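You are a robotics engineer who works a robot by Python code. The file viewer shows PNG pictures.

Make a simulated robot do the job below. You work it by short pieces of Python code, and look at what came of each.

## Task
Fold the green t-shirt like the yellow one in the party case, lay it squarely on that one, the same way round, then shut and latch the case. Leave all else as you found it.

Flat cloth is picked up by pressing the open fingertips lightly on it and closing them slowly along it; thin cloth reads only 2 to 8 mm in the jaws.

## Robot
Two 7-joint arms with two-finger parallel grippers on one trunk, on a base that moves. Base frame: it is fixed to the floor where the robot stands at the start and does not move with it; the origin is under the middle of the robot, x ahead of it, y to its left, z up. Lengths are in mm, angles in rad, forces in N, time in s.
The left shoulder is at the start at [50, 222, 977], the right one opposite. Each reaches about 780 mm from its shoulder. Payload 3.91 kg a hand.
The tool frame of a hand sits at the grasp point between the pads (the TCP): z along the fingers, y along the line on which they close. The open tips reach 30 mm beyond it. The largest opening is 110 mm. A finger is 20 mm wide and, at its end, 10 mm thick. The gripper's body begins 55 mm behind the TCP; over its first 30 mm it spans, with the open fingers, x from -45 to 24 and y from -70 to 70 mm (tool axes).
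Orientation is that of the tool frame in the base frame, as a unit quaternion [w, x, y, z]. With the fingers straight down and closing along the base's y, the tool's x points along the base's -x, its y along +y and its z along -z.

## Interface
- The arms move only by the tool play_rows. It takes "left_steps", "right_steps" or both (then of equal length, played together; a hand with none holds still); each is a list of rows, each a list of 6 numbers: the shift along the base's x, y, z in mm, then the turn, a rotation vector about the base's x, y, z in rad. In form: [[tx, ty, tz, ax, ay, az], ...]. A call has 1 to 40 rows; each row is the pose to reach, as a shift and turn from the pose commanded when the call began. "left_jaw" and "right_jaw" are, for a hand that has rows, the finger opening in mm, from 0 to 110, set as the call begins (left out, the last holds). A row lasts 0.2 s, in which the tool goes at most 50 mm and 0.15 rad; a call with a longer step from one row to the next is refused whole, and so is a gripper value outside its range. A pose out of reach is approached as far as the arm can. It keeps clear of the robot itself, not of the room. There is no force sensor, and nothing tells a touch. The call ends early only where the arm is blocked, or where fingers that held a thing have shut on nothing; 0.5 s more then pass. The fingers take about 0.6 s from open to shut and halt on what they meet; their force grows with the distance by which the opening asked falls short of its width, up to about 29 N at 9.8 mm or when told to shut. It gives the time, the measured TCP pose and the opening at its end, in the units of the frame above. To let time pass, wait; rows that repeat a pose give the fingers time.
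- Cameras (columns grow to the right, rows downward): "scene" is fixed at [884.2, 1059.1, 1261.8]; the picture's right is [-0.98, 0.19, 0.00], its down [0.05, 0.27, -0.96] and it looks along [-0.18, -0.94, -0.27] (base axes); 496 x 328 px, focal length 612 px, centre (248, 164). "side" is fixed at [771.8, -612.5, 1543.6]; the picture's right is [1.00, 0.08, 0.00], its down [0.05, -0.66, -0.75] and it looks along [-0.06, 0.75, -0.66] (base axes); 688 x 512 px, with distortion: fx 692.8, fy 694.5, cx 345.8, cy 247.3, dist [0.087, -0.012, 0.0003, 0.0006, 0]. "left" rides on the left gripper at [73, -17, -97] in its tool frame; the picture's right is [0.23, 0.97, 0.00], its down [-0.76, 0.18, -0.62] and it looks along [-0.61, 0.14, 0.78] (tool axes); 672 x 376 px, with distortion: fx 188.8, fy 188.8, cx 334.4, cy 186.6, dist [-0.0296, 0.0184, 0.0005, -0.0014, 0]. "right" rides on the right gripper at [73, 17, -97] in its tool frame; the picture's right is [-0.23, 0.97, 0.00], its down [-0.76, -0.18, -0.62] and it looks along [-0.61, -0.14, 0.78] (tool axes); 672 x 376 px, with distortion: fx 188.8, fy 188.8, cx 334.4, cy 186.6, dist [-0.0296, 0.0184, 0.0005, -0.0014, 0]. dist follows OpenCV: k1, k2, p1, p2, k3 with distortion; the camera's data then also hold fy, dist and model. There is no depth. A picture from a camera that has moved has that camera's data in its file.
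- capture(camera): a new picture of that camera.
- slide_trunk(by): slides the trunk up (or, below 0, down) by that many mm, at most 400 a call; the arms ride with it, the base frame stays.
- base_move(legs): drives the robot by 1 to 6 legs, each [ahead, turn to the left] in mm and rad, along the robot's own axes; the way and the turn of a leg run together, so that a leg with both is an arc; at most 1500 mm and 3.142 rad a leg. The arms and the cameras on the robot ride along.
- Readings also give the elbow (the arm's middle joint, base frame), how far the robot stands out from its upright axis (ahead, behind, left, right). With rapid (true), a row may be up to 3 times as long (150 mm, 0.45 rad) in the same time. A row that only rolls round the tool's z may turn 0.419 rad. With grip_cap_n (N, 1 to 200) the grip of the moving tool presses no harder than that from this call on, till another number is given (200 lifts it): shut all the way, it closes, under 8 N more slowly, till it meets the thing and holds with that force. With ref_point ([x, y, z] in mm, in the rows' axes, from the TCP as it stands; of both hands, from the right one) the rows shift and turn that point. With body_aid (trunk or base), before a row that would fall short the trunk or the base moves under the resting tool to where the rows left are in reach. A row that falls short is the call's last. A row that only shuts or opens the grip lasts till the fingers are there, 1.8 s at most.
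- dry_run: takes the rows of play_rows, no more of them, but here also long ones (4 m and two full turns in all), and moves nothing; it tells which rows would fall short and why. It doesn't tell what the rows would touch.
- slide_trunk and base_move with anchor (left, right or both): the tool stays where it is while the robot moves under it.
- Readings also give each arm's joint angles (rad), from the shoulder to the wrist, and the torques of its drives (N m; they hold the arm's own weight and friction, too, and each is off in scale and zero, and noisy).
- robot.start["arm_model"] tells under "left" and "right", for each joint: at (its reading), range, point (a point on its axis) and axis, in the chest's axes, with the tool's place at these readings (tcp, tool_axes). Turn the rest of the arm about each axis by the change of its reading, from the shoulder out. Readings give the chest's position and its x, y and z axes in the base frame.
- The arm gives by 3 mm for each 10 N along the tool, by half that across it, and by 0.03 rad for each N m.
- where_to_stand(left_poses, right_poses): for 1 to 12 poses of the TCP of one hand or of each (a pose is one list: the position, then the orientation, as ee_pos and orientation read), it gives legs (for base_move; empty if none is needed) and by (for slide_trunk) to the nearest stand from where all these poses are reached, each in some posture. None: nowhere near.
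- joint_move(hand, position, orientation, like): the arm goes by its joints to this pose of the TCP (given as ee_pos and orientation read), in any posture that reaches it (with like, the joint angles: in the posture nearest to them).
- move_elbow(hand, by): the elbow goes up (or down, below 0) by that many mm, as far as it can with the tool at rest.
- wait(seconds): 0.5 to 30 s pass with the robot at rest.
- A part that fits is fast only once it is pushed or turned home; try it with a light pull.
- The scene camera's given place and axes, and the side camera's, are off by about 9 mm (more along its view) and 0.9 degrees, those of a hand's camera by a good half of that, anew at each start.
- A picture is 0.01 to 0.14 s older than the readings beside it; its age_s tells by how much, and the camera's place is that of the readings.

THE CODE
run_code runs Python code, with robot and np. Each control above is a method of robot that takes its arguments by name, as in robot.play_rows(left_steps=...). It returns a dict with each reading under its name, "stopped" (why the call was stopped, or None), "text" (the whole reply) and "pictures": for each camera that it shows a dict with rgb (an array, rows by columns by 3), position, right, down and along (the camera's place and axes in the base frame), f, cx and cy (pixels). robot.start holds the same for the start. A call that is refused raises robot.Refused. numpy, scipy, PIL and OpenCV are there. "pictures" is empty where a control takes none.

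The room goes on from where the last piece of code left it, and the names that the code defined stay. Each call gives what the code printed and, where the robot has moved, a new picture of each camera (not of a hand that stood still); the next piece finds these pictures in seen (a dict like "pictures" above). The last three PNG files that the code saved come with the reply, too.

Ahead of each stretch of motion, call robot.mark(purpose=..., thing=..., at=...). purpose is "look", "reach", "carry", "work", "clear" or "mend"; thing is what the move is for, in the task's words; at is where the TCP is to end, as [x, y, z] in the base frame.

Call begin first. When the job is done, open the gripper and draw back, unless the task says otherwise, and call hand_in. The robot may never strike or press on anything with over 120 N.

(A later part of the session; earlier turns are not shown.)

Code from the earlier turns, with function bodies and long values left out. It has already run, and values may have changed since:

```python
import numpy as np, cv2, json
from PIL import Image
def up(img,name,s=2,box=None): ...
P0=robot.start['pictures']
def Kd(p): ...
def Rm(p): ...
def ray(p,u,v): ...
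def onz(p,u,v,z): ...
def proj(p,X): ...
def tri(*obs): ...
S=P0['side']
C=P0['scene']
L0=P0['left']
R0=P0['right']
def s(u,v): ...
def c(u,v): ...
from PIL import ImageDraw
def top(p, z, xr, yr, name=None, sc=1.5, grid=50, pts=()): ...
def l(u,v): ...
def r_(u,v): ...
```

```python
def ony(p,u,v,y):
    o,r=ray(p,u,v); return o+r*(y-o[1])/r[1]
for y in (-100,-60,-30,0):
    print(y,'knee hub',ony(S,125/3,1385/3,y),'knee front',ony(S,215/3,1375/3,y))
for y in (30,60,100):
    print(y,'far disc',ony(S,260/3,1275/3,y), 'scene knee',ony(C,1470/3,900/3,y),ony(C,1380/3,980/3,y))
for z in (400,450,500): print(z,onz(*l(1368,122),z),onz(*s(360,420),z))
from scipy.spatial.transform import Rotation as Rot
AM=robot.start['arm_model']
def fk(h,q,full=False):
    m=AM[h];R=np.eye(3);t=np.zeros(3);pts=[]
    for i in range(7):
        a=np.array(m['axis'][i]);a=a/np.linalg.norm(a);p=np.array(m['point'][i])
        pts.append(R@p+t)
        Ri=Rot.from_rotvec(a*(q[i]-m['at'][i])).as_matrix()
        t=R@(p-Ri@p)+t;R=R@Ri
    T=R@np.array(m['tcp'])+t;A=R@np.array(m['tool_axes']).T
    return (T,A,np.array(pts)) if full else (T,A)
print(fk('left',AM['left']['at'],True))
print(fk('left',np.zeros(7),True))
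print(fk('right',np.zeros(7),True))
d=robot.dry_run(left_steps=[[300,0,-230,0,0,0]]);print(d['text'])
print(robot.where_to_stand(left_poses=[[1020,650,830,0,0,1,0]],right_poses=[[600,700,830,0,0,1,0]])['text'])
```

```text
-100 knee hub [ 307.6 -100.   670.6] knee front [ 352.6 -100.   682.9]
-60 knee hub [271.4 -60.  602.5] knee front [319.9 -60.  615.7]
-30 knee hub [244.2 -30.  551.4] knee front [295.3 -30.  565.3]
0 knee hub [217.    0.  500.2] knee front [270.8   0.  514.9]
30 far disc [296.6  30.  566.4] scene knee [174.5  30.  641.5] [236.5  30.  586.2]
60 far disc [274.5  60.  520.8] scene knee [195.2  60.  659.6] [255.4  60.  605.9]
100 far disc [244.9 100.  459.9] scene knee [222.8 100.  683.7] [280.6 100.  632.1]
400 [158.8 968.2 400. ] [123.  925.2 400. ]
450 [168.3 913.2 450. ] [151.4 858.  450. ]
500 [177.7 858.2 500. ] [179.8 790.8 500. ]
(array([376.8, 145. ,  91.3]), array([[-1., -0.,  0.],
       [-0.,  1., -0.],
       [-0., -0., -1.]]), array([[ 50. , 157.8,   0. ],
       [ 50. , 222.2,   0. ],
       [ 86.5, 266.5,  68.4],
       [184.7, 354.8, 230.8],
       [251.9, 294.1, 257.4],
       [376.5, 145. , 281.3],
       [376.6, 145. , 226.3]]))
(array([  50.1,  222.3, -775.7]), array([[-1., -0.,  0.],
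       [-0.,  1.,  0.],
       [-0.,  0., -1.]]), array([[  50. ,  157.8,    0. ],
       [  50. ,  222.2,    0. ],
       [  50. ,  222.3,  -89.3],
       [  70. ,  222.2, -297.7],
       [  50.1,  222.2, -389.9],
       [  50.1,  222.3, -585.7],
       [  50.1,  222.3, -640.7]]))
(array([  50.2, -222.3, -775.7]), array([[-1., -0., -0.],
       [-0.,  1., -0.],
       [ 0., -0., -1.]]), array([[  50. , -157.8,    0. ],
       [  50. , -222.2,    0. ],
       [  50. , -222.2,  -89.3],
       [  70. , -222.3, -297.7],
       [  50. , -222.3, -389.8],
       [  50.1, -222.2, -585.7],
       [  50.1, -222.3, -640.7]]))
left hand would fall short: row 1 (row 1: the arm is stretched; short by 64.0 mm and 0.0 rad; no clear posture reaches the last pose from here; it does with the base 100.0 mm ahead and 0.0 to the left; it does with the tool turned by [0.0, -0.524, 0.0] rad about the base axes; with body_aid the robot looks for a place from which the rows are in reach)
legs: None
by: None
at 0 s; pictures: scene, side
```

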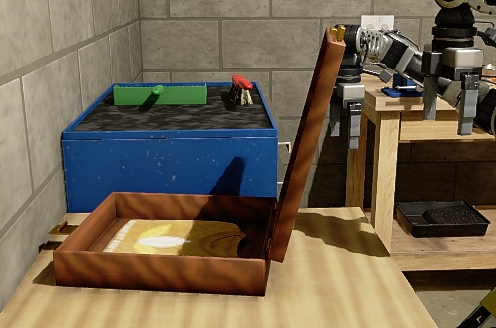

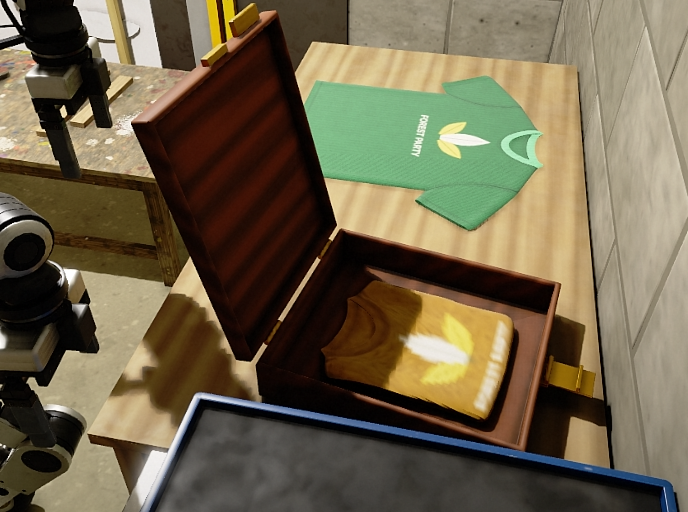

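```python
lib = r'''
import numpy as np
from scipy.spatial.transform import Rotation as Rot, Slerp
from scipy.optimize import least_squares
D=np.pi/180
def Rz(a): return Rot.from_rotvec([0,0,a]).as_matrix()
def Rv(ax,a):
    ax=np.array(ax,float); ax=ax/np.linalg.norm(ax); K=np.array([[0,-ax[2],ax[1]],[ax[2],0,-ax[0]],[-ax[1],ax[0],0]])
    return np.eye(3)+np.sin(a)*K+(1-np.cos(a))*K@K
RD=np.diag([-1.,1,-1])
def q2R(q): return Rot.from_quat([q[1],q[2],q[3],q[0]]).as_matrix()
def R2q(R):
    x,y,z,w=Rot.from_matrix(R).as_quat(); return [float(w),float(x),float(y),float(z)]
'''
exec(lib)
_AX={h:[np.array(a)/np.linalg.norm(a) for a in AM[h]['axis']] for h in AM}
_PT={h:np.array(AM[h]['point']) for h in AM}
_TA={h:Rot.from_matrix(np.array(AM[h]['tool_axes']).T).as_matrix() for h in AM}
def fkj(h,q):
    m=AM[h];R=np.eye(3);t=np.zeros(3);pts=[];axs=[]
    for i in range(7):
        a=_AX[h][i];p=_PT[h][i]
        pts.append(R@p+t);axs.append(R@a)
        Ri=Rv(a,q[i]-m['at'][i]); t=R@(p-Ri@p)+t;R=R@Ri
    T=R@np.array(m['tcp'])+t;A=R@_TA[h]
    pts=np.array(pts);axs=np.array(axs)
    J=np.vstack([np.cross(axs,T-pts).T,axs.T])
    return T,A,pts,J
LIM=np.array(AM['left']['range'])
def ik(h,T,A,q0,it=60,null=0.0,qn=None):
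    q=np.array(q0,float)
    W=np.array([1,1,1,300,300,300.])
    for k in range(it):
        t,a,p,J=fkj(h,q)
        e=np.r_[T-t,Rot.from_matrix(A@a.T).as_rotvec()]*W
        if np.linalg.norm(e)<0.2 and k>0: break
        Jw=J*W[:,None]; free=np.ones(7,bool)
        for _ in range(3):
            Jf=Jw*free
            dq=Jf.T@np.linalg.solve(Jf@Jf.T+25*np.eye(6),e)
            bad=((q+dq<LIM[:,0]+.02)&(dq<0)|(q+dq>LIM[:,1]-.02)&(dq>0))&free
            if not bad.any(): break
            free&=~bad
        n=np.abs(dq).max()
        if n>0.3: dq*=0.3/n
        q=np.clip(q+dq,LIM[:,0]+.02,LIM[:,1]-.02)
    t,a,p,J=fkj(h,q)
    return q,np.linalg.norm(T-t),np.linalg.norm(Rot.from_matrix(A@a.T).as_rotvec()),p
# table frame
TO=np.array([414.,-128,0]); TA=-7.7*D
def t2b(p): return TO+Rz(TA)@np.array(p,float)
def b2t(p): return Rz(-TA)@(np.array(p,float)-TO)
def allik(h,T,A,n=60,seed=0):
    rs=np.random.RandomState(seed);out=[]
    for i in range(n):
        q0=LIM[:,0]+rs.rand(7)*(LIM[:,1]-LIM[:,0])
        q,e,er,p=ik(h,T,A,q0)
        if e<1 and er<.01: out.append((q,p[3]))
    return out
np.set_printoptions(precision=2,suppress=True,linewidth=160)
qL=np.array(robot.start['left_joint angles']);qR=np.array(robot.start['right_joint angles'])
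def track(h,q,poses):
    for T,A in poses:
        q,e,er,p=ik(h,T,A,q)
    return q,e,er,p
def lin(P,Q,n):
    rv=Rot.from_matrix(Q[1]@P[1].T).as_rotvec()
    return [(P[0]+(Q[0]-P[0])*k/n,Rot.from_rotvec(rv*k/n).as_matrix()@P[1]) for k in range(1,n+1)]
for h,q,goal in (('left',qL,(np.array([330,90,0.]),Rz(130*D)@RD)),('right',qR,(np.array([320,-150,-110.]),Rz(-50*D)@RD))):
    st=fkj(h,q)[:2]
    q2,e,er,p=track(h,q,lin(st,goal,20));print(h,q2,e,er,'elbow',p[3])
    sols=allik(h,*goal,40)
    for q3,el in sorted(sols,key=lambda a:a[1][2]): print('   ',q3,el)
```

```text
left [ 2.93  0.21 -2.49  1.94 -0.32  1.17 -0.12] 0.061110702521406705 0.00011360161613417281 elbow [126.49 272.   284.02]
    [ 1.98  0.56 -1.35  1.94 -1.08  1.83  0.61] [289.35 363.83 107.93]
right [ 2.22  0.79 -1.96  2.24 -1.16  1.38 -0.95] 0.11249550969698124 0.00037286020697090876 elbow [ 232.21 -420.89  127.75]
    [ 1.54  0.8  -1.22  2.24 -1.38  1.84 -0.81] [ 270.72 -422.89   -0.02]
    [ 1.68  0.83 -1.37  2.24 -1.34  1.74 -0.83] [ 264.22 -428.11   26.64]
    [-0.67  2.47  0.89  2.24  2.11 -1.17  2.09] [ 209.51 -396.25  182.38]
    [ 2.53  0.64 -2.31  2.24 -0.99  1.13 -1.09] [ 203.92 -388.32  194.19]
at 0 s; pictures: none, as the robot has not moved
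```

```python
def selfmotion(h,T,A,q,step=0.06,n=60):
    out=[]
    for sg in (1,-1):
        qq=q.copy();prev=None;seq=[]
        for k in range(n):
            J=fkj(h,qq)[3]*np.array([1,1,1,300,300,300.])[:,None]
            nv=np.linalg.svd(J)[2][-1]
            if prev is None: nv=nv*np.sign(nv[2])*sg
            elif nv@prev<0: nv=-nv
            prev=nv;q1=qq+step*nv
            if (q1<LIM[:,0]+.03).any() or (q1>LIM[:,1]-.03).any(): break
            qq,e,er,p=ik(h,T,A,q1)
            if e>1: break
            seq.append((qq.copy(),p[3].copy()))
        out=seq[::-1]+[(q,fkj(h,q)[2][3])] if sg==1 else out+seq
    return out
for goal in ((np.array([330,-150,-170.]),Rz(-50*D)@RD),(np.array([330,-150,-260.]),Rz(-50*D)@RD),(np.array([300,-200,-230.]),Rz(-50*D)@RD)):
    st=fkj('right',qR)[:2]
    q2,e,er,p=track('right',qR,lin(st,goal,20));print(goal[0],q2,p[3])
    for q3,el in selfmotion('right',*goal,q2)[::6]: print('   ',q3,el,round(np.hypot(*el[:2])))
```

```text
[ 330. -150. -170.] [ 2.07  0.77 -2.04  2.25 -1.35  1.27 -0.91] [ 252.94 -416.03  101.2 ]
    [ 1.13  0.73 -1.    2.25 -1.68  1.97 -0.87] [ 264.72 -408.77  -89.93] 487
    [ 1.33  0.8  -1.23  2.25 -1.6   1.8  -0.86] [ 265.37 -423.42  -46.08] 500
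    [ 1.54  0.84 -1.46  2.25 -1.53  1.65 -0.86] [ 264.04 -429.97   -3.81] 505
    [ 1.76  0.84 -1.7   2.25 -1.46  1.5  -0.87] [ 261.   -429.69   37.7 ] 503
    [ 1.97  0.8  -1.93  2.25 -1.39  1.35 -0.89] [ 256.16 -422.55   79.73] 494
    [ 2.17  0.73 -2.15  2.25 -1.31  1.19 -0.93] [ 249.12 -407.24  122.91] 477
    [ 2.35  0.61 -2.35  2.25 -1.2   1.02 -0.99] [ 239.57 -382.1   165.81] 451
    [ 2.48  0.47 -2.52  2.25 -1.05  0.84 -1.1 ] [ 227.89 -347.47  204.11] 416
[ 330. -150. -260.] [ 1.85  0.72 -2.15  2.22 -1.64  1.13 -0.82] [ 279.05 -405.46   54.3 ]
    [ 0.72  0.68 -0.9   2.22 -2.07  1.97 -1.05] [ 219.79 -396.07 -173.03] 453
    [ 0.91  0.76 -1.11  2.22 -1.96  1.81 -0.98] [ 234.99 -415.37 -132.14] 477
    [ 1.12  0.82 -1.34  2.22 -1.88  1.67 -0.92] [ 247.89 -425.87  -91.4 ] 493
    [ 1.33  0.83 -1.58  2.22 -1.81  1.52 -0.88] [ 258.79 -429.06  -51.1 ] 501
    [ 1.55  0.82 -1.81  2.22 -1.74  1.37 -0.85] [ 268.08 -425.5   -10.26] 503
    [ 1.75  0.76 -2.04  2.22 -1.68  1.22 -0.83] [ 275.86 -414.41   32.27] 498
    [ 1.94  0.67 -2.26  2.22 -1.6   1.04 -0.81] [ 281.64 -393.85   76.64] 484
    [ 2.1   0.53 -2.45  2.22 -1.5   0.84 -0.82] [ 284.39 -361.89  120.61] 460
[ 300. -200. -230.] [ 1.95  0.98 -2.16  2.38 -1.62  1.24 -0.92] [ 220.66 -460.42   55.87]
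    [ 0.67  0.88 -0.75  2.38 -1.91  1.98 -1.06] [ 186.57 -442.75 -147.32] 480
    [ 0.87  0.98 -0.97  2.38 -1.84  1.83 -1.01] [ 194.52 -460.1  -107.3 ] 500
    [ 1.09  1.04 -1.21  2.38 -1.79  1.7  -0.98] [ 201.05 -469.29  -71.6 ] 511
    [ 1.31  1.07 -1.46  2.38 -1.74  1.58 -0.96] [ 206.6  -473.1   -39.04] 516
    [ 1.54  1.06 -1.71  2.38 -1.7   1.47 -0.94] [ 211.64 -472.83   -7.41] 518
    [ 1.77  1.03 -1.96  2.38 -1.66  1.35 -0.93] [ 216.53 -468.39   25.62] 516
    [ 1.98  0.97 -2.2   2.38 -1.61  1.21 -0.92] [ 221.5  -458.21   62.32] 509
    [ 2.18  0.86 -2.42  2.38 -1.56  1.05 -0.92] [ 226.45 -439.14  103.93] 494
at 0 s; pictures: none, as the robot has not moved
```

```python
ST={'last':robot.start}
def pose(h,r=None):
    r=r or ST['last']; return np.array(r[h+'_ee_pos'],float),q2R(r[h+'_orientation'])
CMD={'left':pose('left'),'right':pose('right')}
def brief(r):
    print('t',r['t'],'stopped',r['stopped'],'base',r['robot x, y, heading'],'chest',r['chest position'],'out',r['stands out'])
    for h in ('left','right'):
        print(' ',h,'tcp(T)',b2t(r[h+'_ee_pos']).round(1),'gap',r[h+'_finger_gap'],'elbow(T)',b2t(r[h+'_elbow']).round(0),'q',np.array(r[h+'_joint angles']),'tq',np.array(r[h+'_joint torques']))
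def rows_of(h,path):
    p0,R0=CMD[h]
    return [[*map(float,p-p0),*map(float,Rot.from_matrix(R@R0.T).as_rotvec())] for p,R in path]
def play(L=None,R=None,lj=None,rj=None,quiet=False,**kw):
    a=dict(kw)
    if L is not None: a['left_steps']=rows_of('left',L)
    if R is not None: a['right_steps']=rows_of('right',R)
    if lj is not None: a['left_jaw']=lj
    if rj is not None: a['right_jaw']=rj
    r=robot.play_rows(**a); ST['last']=r
    for h,P in (('left',L),('right',R)):
        if P is not None:
            CMD[h]=P[-1] if not r['stopped'] else pose(h,r)
    if not quiet or r['stopped']: brief(r)
    if r['stopped']: print(r['text'])
    return r
def dry(L=None,R=None):
    a={}
    if L is not None: a['left_steps']=rows_of('left',L)
    if R is not None: a['right_steps']=rows_of('right',R)
    d=robot.dry_run(**a); print('dry:',d['text']); return d
def sync(r):
    ST['last']=r
    for h in CMD: CMD[h]=pose(h,r)
    brief(r)
def ease(n,a=0.25):
    t=(np.arange(n)+.5)/n; v=np.minimum(1,np.minimum(t,1-t)/a+1e-3); s_=np.cumsum(v); return s_/s_[-1]
def seg(P,Q,n,a=0.25):
    rv=Rot.from_matrix(Q[1]@P[1].T).as_rotvec()
    return [(P[0]+(Q[0]-P[0])*k,Rot.from_rotvec(rv*k).as_matrix()@P[1]) for k in ease(n,a)]
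gl=(np.array([335,90,1040.]),Rz(130*D)@RD); gr=(np.array([335,-150,985.]),Rz(-50*D)@RD)
Lp=seg(CMD['left'],gl,20,0.18);Rp=seg(CMD['right'],gr,20,0.18)
dry(Lp,Rp)
robot.mark(purpose='reach',thing='green t-shirt',at=[335,90,1040])
r=play(Lp,Rp,lj=42,rj=42)
print(r['pictures'].keys())
```

```text
dry: every row is in reach
t 4.3 stopped None base [2.8, 0.0, -0.002] chest [0.1, -0.1, 977.6] out [420.0, 290.0, 410.0, 470.0]
  left tcp(T) [-107.7  205.5 1040.2] gap 41.6 elbow(T) [-286.  433. 1214.] q [ 2.64  0.46 -2.    1.77 -0.64  1.57  0.21] tq [ 6.64 -0.76  2.44 -4.5   0.12 -0.02  0.01]
  right tcp(T) [-75.5 -32.4 984.7] gap 41.9 elbow(T) [-164. -306. 1145.] q [ 2.4   0.74 -1.83  1.99 -0.91  1.63 -1.09] tq [ 9.86 -1.38  4.58 -3.84  0.09 -0.04  0.12]
dict_keys([])
at 4 s; pictures: scene, right, left, side
```

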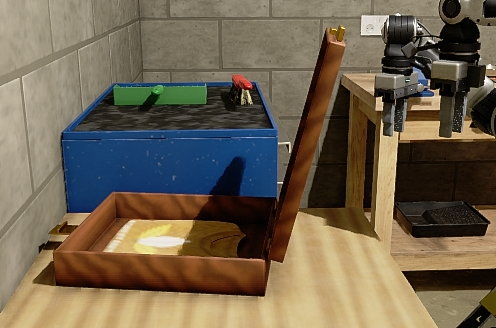

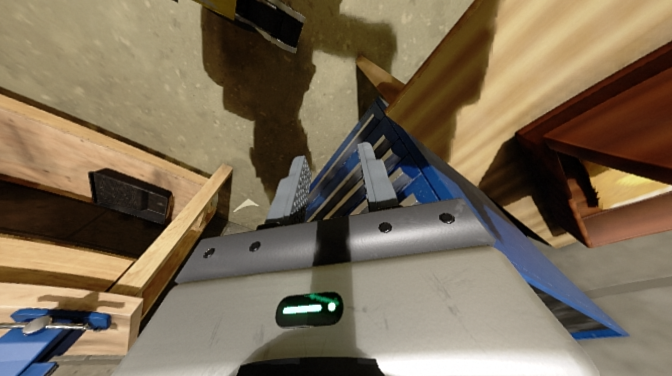

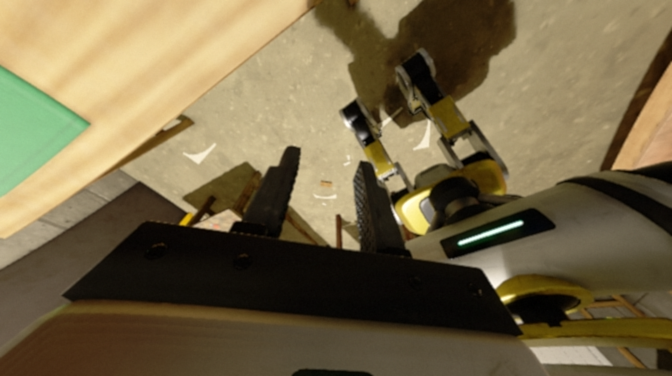

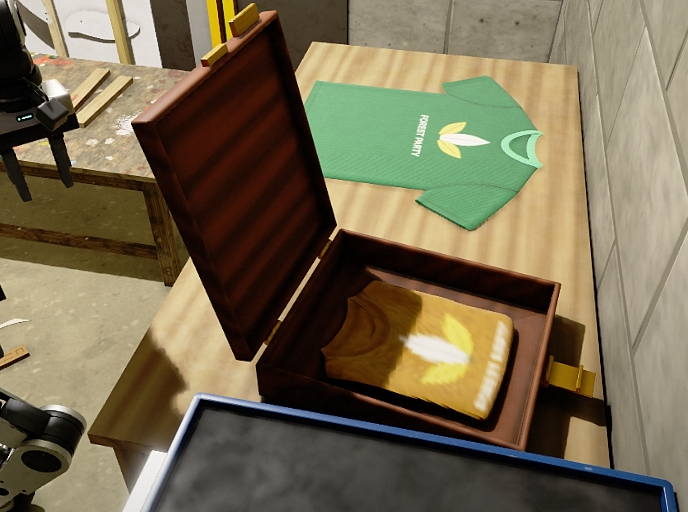

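```python
P1=dict(seen)
up(P1['left']['rgb'],'l.png',4.5,(250,0,600,260))
top(P1['left'],0,(-900,700),(-700,1400),'floorL.png',0.7,grid=100);
up(P1['side']['rgb'],'side_robot.png',4,(0,230,260,512))
print(P1['left']['position'],P1['right']['position'])
```

```text
[ 394.4   45.6 1136.3] [ 300.8  -83.3 1081.5]
at 4 s; pictures: l.png, floorL.png, side_robot.png
```

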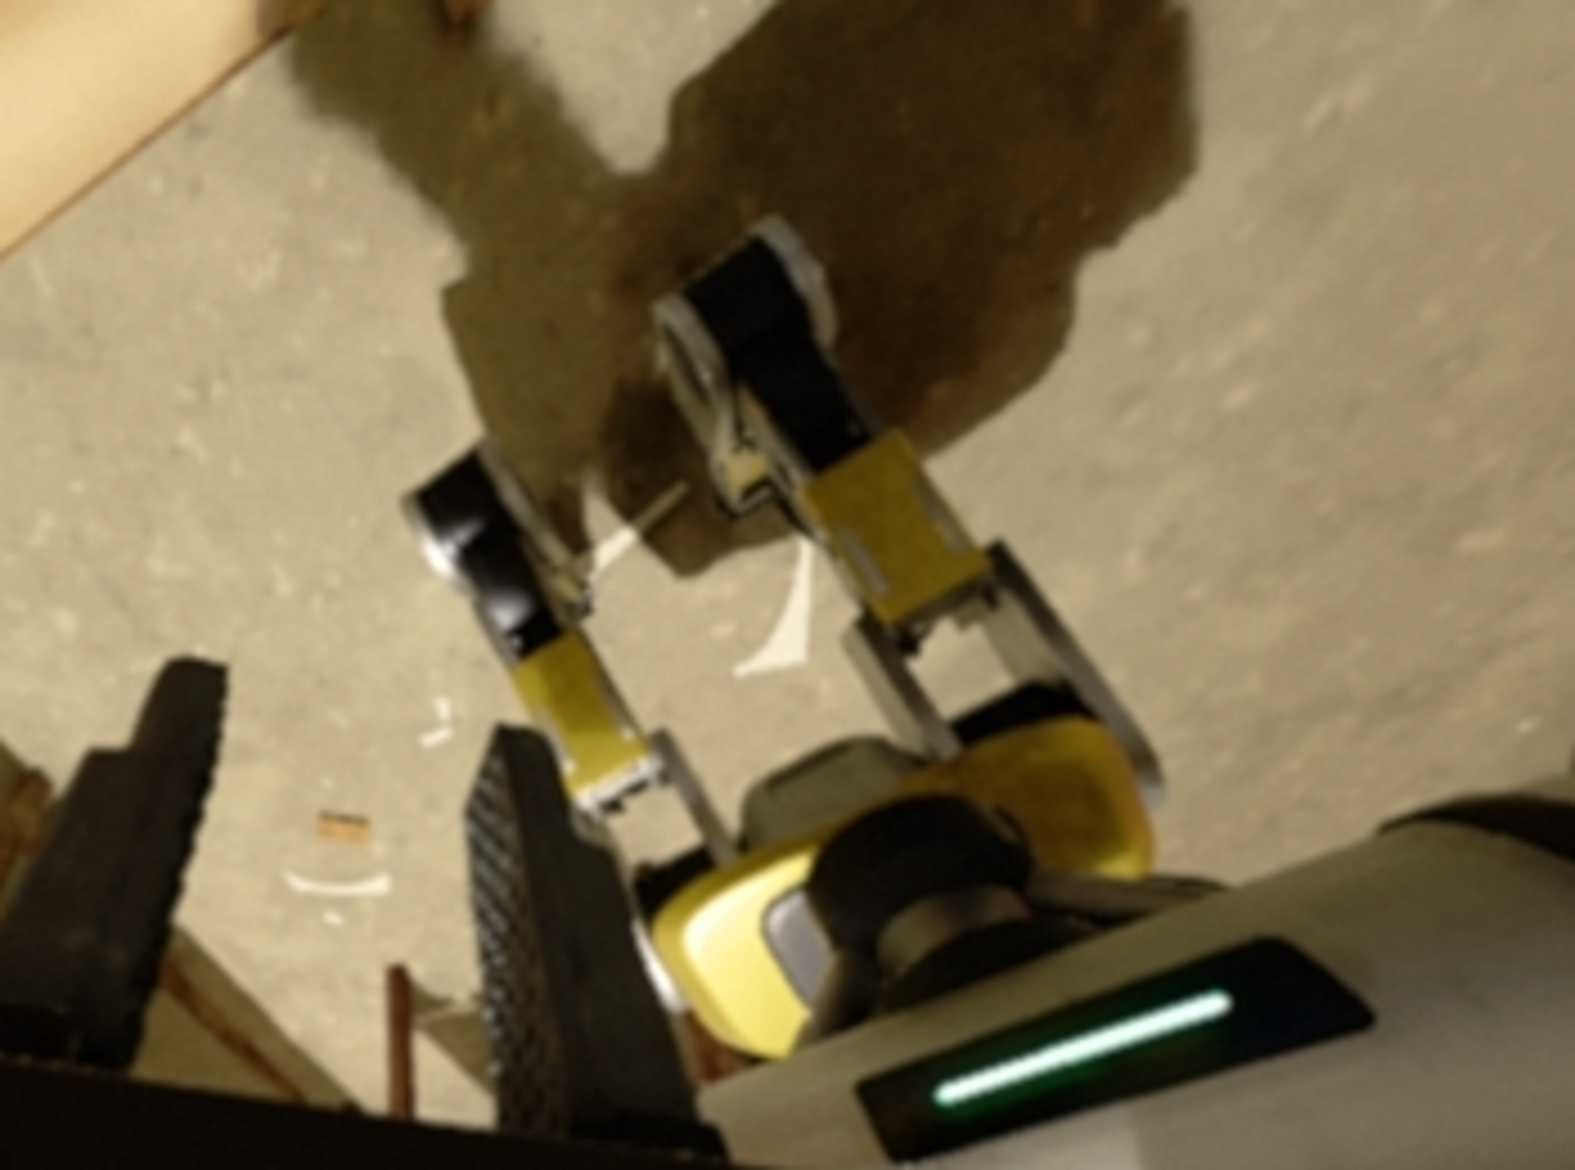

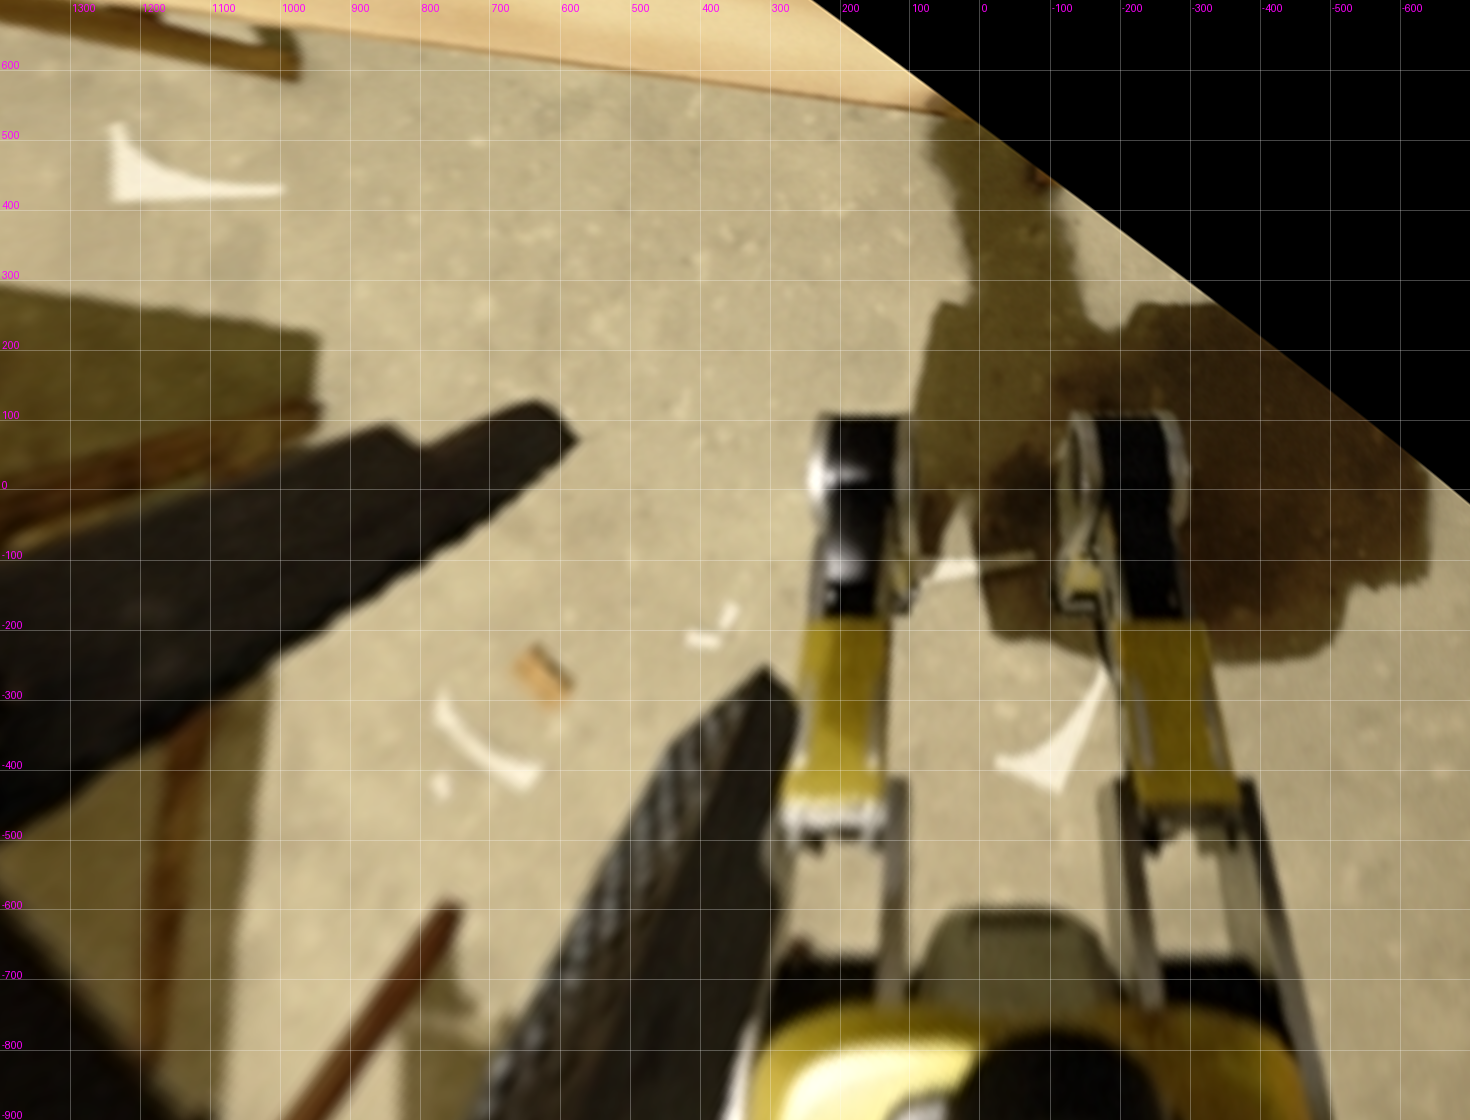

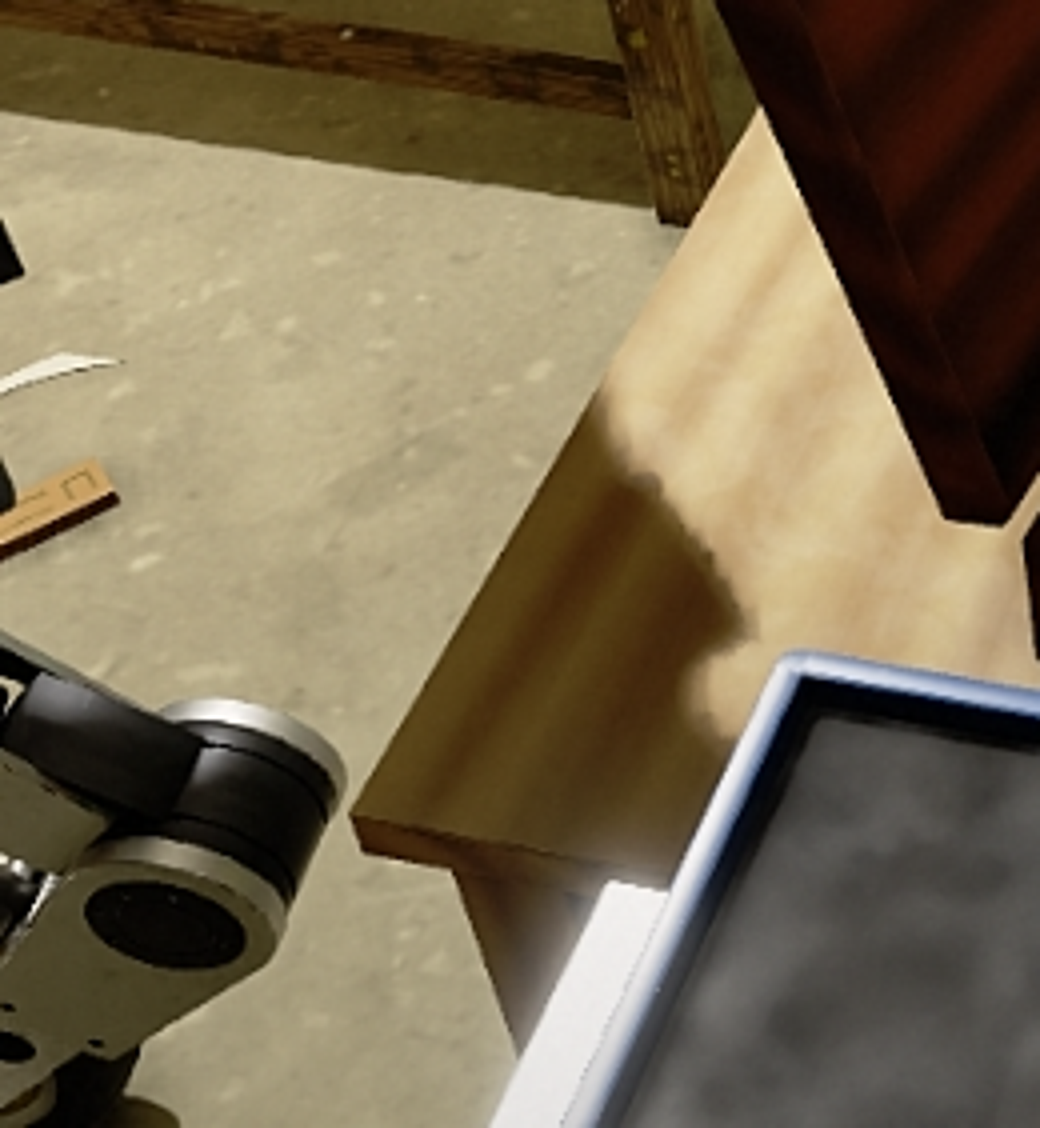

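```python
L1=P1['left'];S1=P1['side']
def l1(u,v): return (L1,250+(u+.5)/4.5-.5,(v+.5)/4.5-.5)
print('chest light',ony(*l1(1083,1048),0),'chest lower edge',ony(*l1(1060,960),0),'pelvis',ony(*l1(810,755),0))
def s1(u,v): return (S1,(u+.5)/4-.5,230+(v+.5)/4-.5)
print('knee R outer hub',tri(s1(165,925),l1(815,290)))
print('knee R front',tri(s1(290,880),l1(790,215)),tri(s1(345,770),l1(660,300)))
print('knee right cam', tri((P1['right'],303,17),l1(660,295)),tri((P1['right'],296,54),l1(775,215)))
up(P1['right']['rgb'],'r.png',2.3)
```

```text
chest light [102.43   0.   977.54] chest lower edge [158.56   0.   983.83] pelvis [-24.76   0.   657.  ]
knee R outer hub (array([262.91, -87.07, 650.92]), [29.6, 29.6])
knee R front (array([306.42, -80.63, 670.22]), [32.9, 32.9]) (array([303.69, -24.23, 652.24]), [30.0, 30.0])
knee right cam (array([202.04, -82.93, 355.63]), [1.4, 1.4]) (array([ 213.77, -165.66,  400.21]), [5.3, 5.3])
at 4 s; pictures: r.png
```

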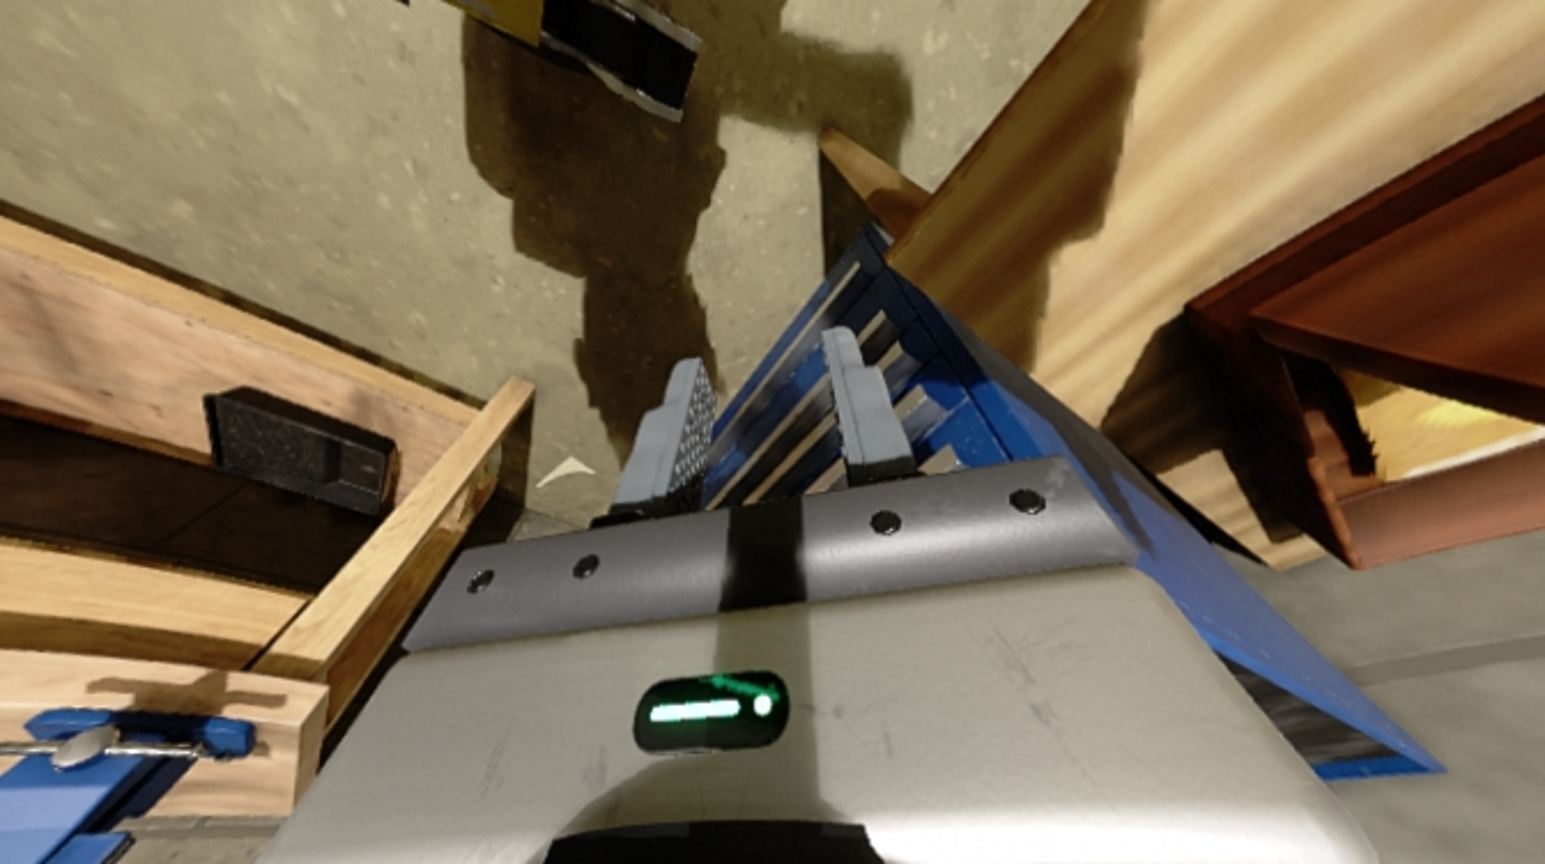

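```python
def basepose(r=None):
    r=r or ST['last']; x,y,th=r['robot x, y, heading']; p=b2t([x,y,0]); return p[0],p[1],th-TA
def drive_sim(st,legs,n=20):
    u,v,th=st;out=[]
    for d,a in legs:
        for k in range(n):
            u+=d/n*np.cos(th+a/n/2);v+=d/n*np.sin(th+a/n/2);th+=a/n;out.append((u,v,th))
    return out
st=basepose();print(st)
goal=(-200,790,40*D)
a1=82*D-st[2]
sol=least_squares(lambda x:np.array(drive_sim(st,[(0,a1),(x[0],0),(x[1],goal[2]-82*D)])[-1][:2])-goal[:2],[400,350]).x
legs=[[0,float(a1)],[float(sol[0]),0],[float(sol[1]),float(goal[2]-82*D)]];print(legs)
robot.mark(purpose='reach',thing='green t-shirt',at=[float(x) for x in t2b([80,853,1100])])
r=robot.slide_trunk(by=150);sync(r)
```

```text
(np.float64(-424.64252345628205), np.float64(71.75073011949736), 0.13239035240356337)
[[0, 1.2987796342317868], [423.412244005393, 0], [349.56955033925715, -0.7330382858376184]]
t 6.7 stopped None base [2.8, 0.0, -0.002] chest [-0.1, -0.0, 1127.2] out [420.0, 290.0, 410.0, 470.0]
  left tcp(T) [-107.3  205.4 1189.2] gap 41.6 elbow(T) [-285.  433. 1364.] q [ 2.64  0.46 -2.    1.77 -0.65  1.57  0.21] tq [ 6.38 -0.74  2.97 -4.66  0.11  0.08  0.02]
  right tcp(T) [ -75.4  -32.5 1134.1] gap 41.9 elbow(T) [-165. -306. 1296.] q [ 2.41  0.74 -1.85  1.99 -0.9   1.62 -1.09] tq [ 9.97 -2.36  4.48 -4.39  0.05  0.03  0.04]
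at 7 s; pictures: scene, right, left, side
```

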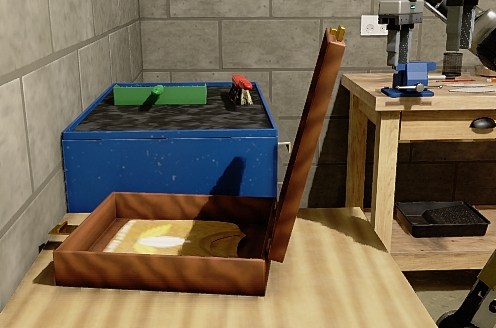

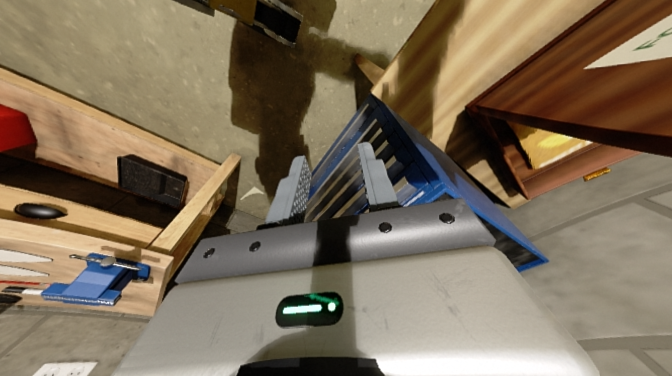

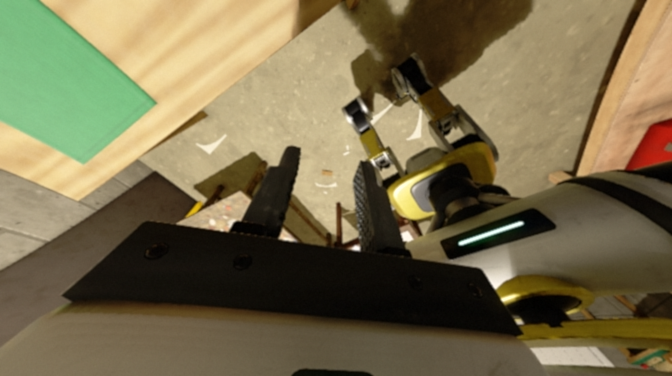

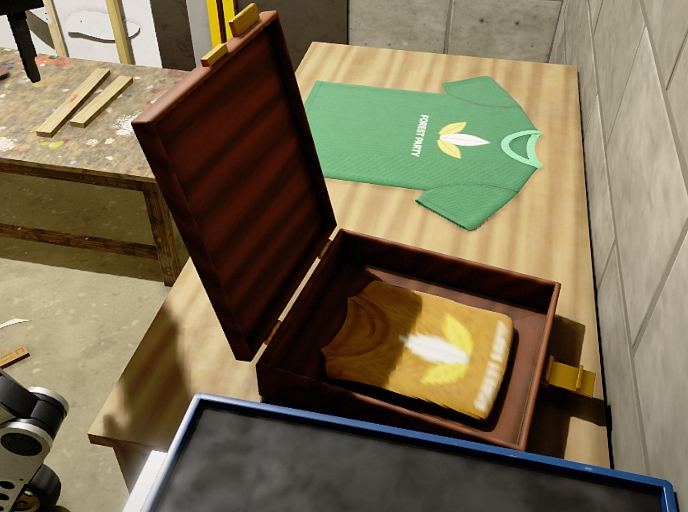

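```python
P2=dict(seen)
r=robot.base_move(legs=legs);sync(r);print(basepose())
```

```text
t 18.9 stopped stopped in leg 3: the robot was blocked (the scanner: something stands in the base's way); the commanded pose is now the measured one base [265.0, 672.9, 0.664] chest [263.3, 670.7, 1127.2] out [420.0, 290.0, 410.0, 470.0]
  left tcp(T) [ -88.7 1075.1 1190.4] gap 41.6 elbow(T) [-369. 1143. 1364.] q [ 2.64  0.46 -2.    1.76 -0.65  1.57  0.21] tq [ 6.18 -0.38  2.63 -4.47  0.03  0.02  0.01]
  right tcp(T) [  84.   908.1 1135.1] gap 41.9 elbow(T) [ 184.  638. 1296.] q [ 2.41  0.74 -1.84  1.98 -0.9   1.63 -1.09] tq [ 9.7  -1.87  3.67 -3.55 -0.02 -0.14  0.13]
(np.float64(-254.9660326590207), np.float64(773.7145030242868), 0.7983903524035634)
at 19 s; pictures: scene, right, left, side
```

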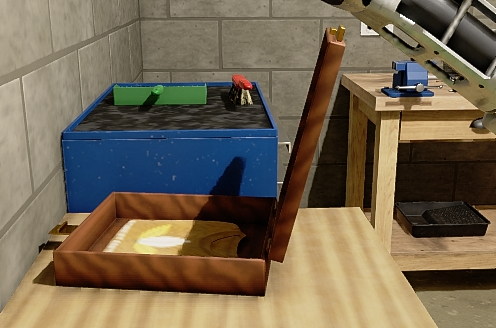

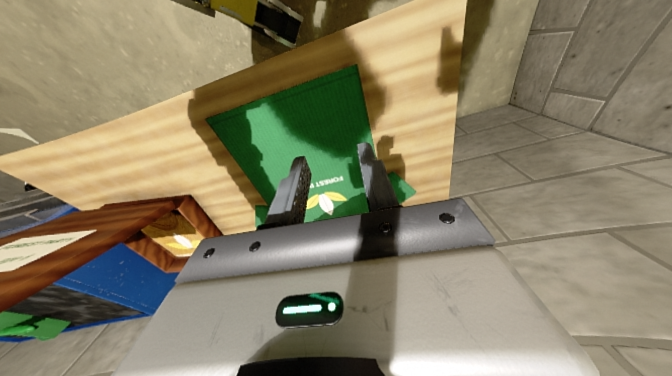

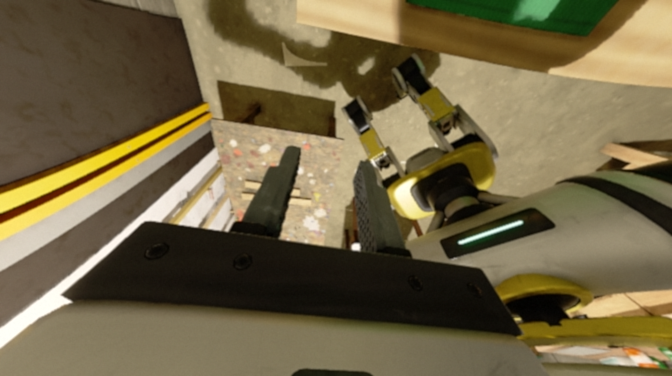

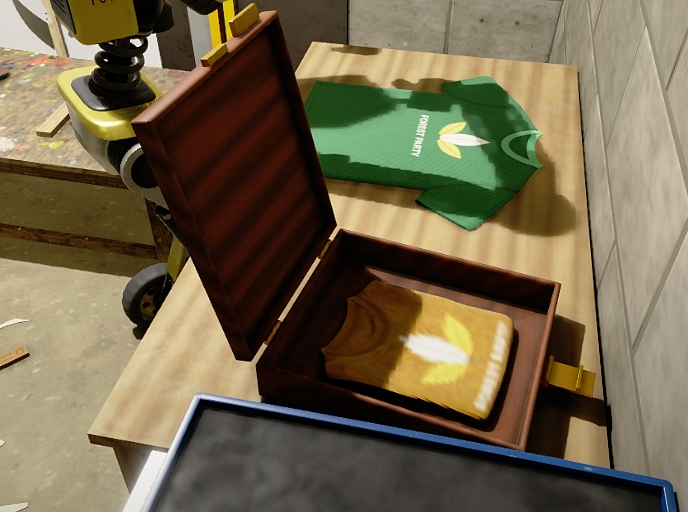

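```python
P3=dict(seen);R3=ST['last']
def topT(p,z,ur,vr,name,sc=1.5,grid=50,pts=(),gain=1.0):
    q=dict(p);M=Rz(-TA)
    q['position']=b2t(p['position'])
    for k in ('right','down','along'): q[k]=M@np.array(p[k])
    if gain!=1.0: q['rgb']=(255*(np.asarray(p['rgb'])/255.)**(1/gain)).astype(np.uint8)
    return top(q,z,ur,vr,name,sc,grid,pts)
topT(P3['right'],801,(-50,650),(250,1200),'a.png',1.5,gain=1.4)
topT(P3['left'],430,(-900,200),(400,1600),'b.png',1.0,grid=100)
up(P3['right']['rgb'],'r.png',2.3)
```

```text
at 19 s; pictures: a.png, b.png, r.png
```

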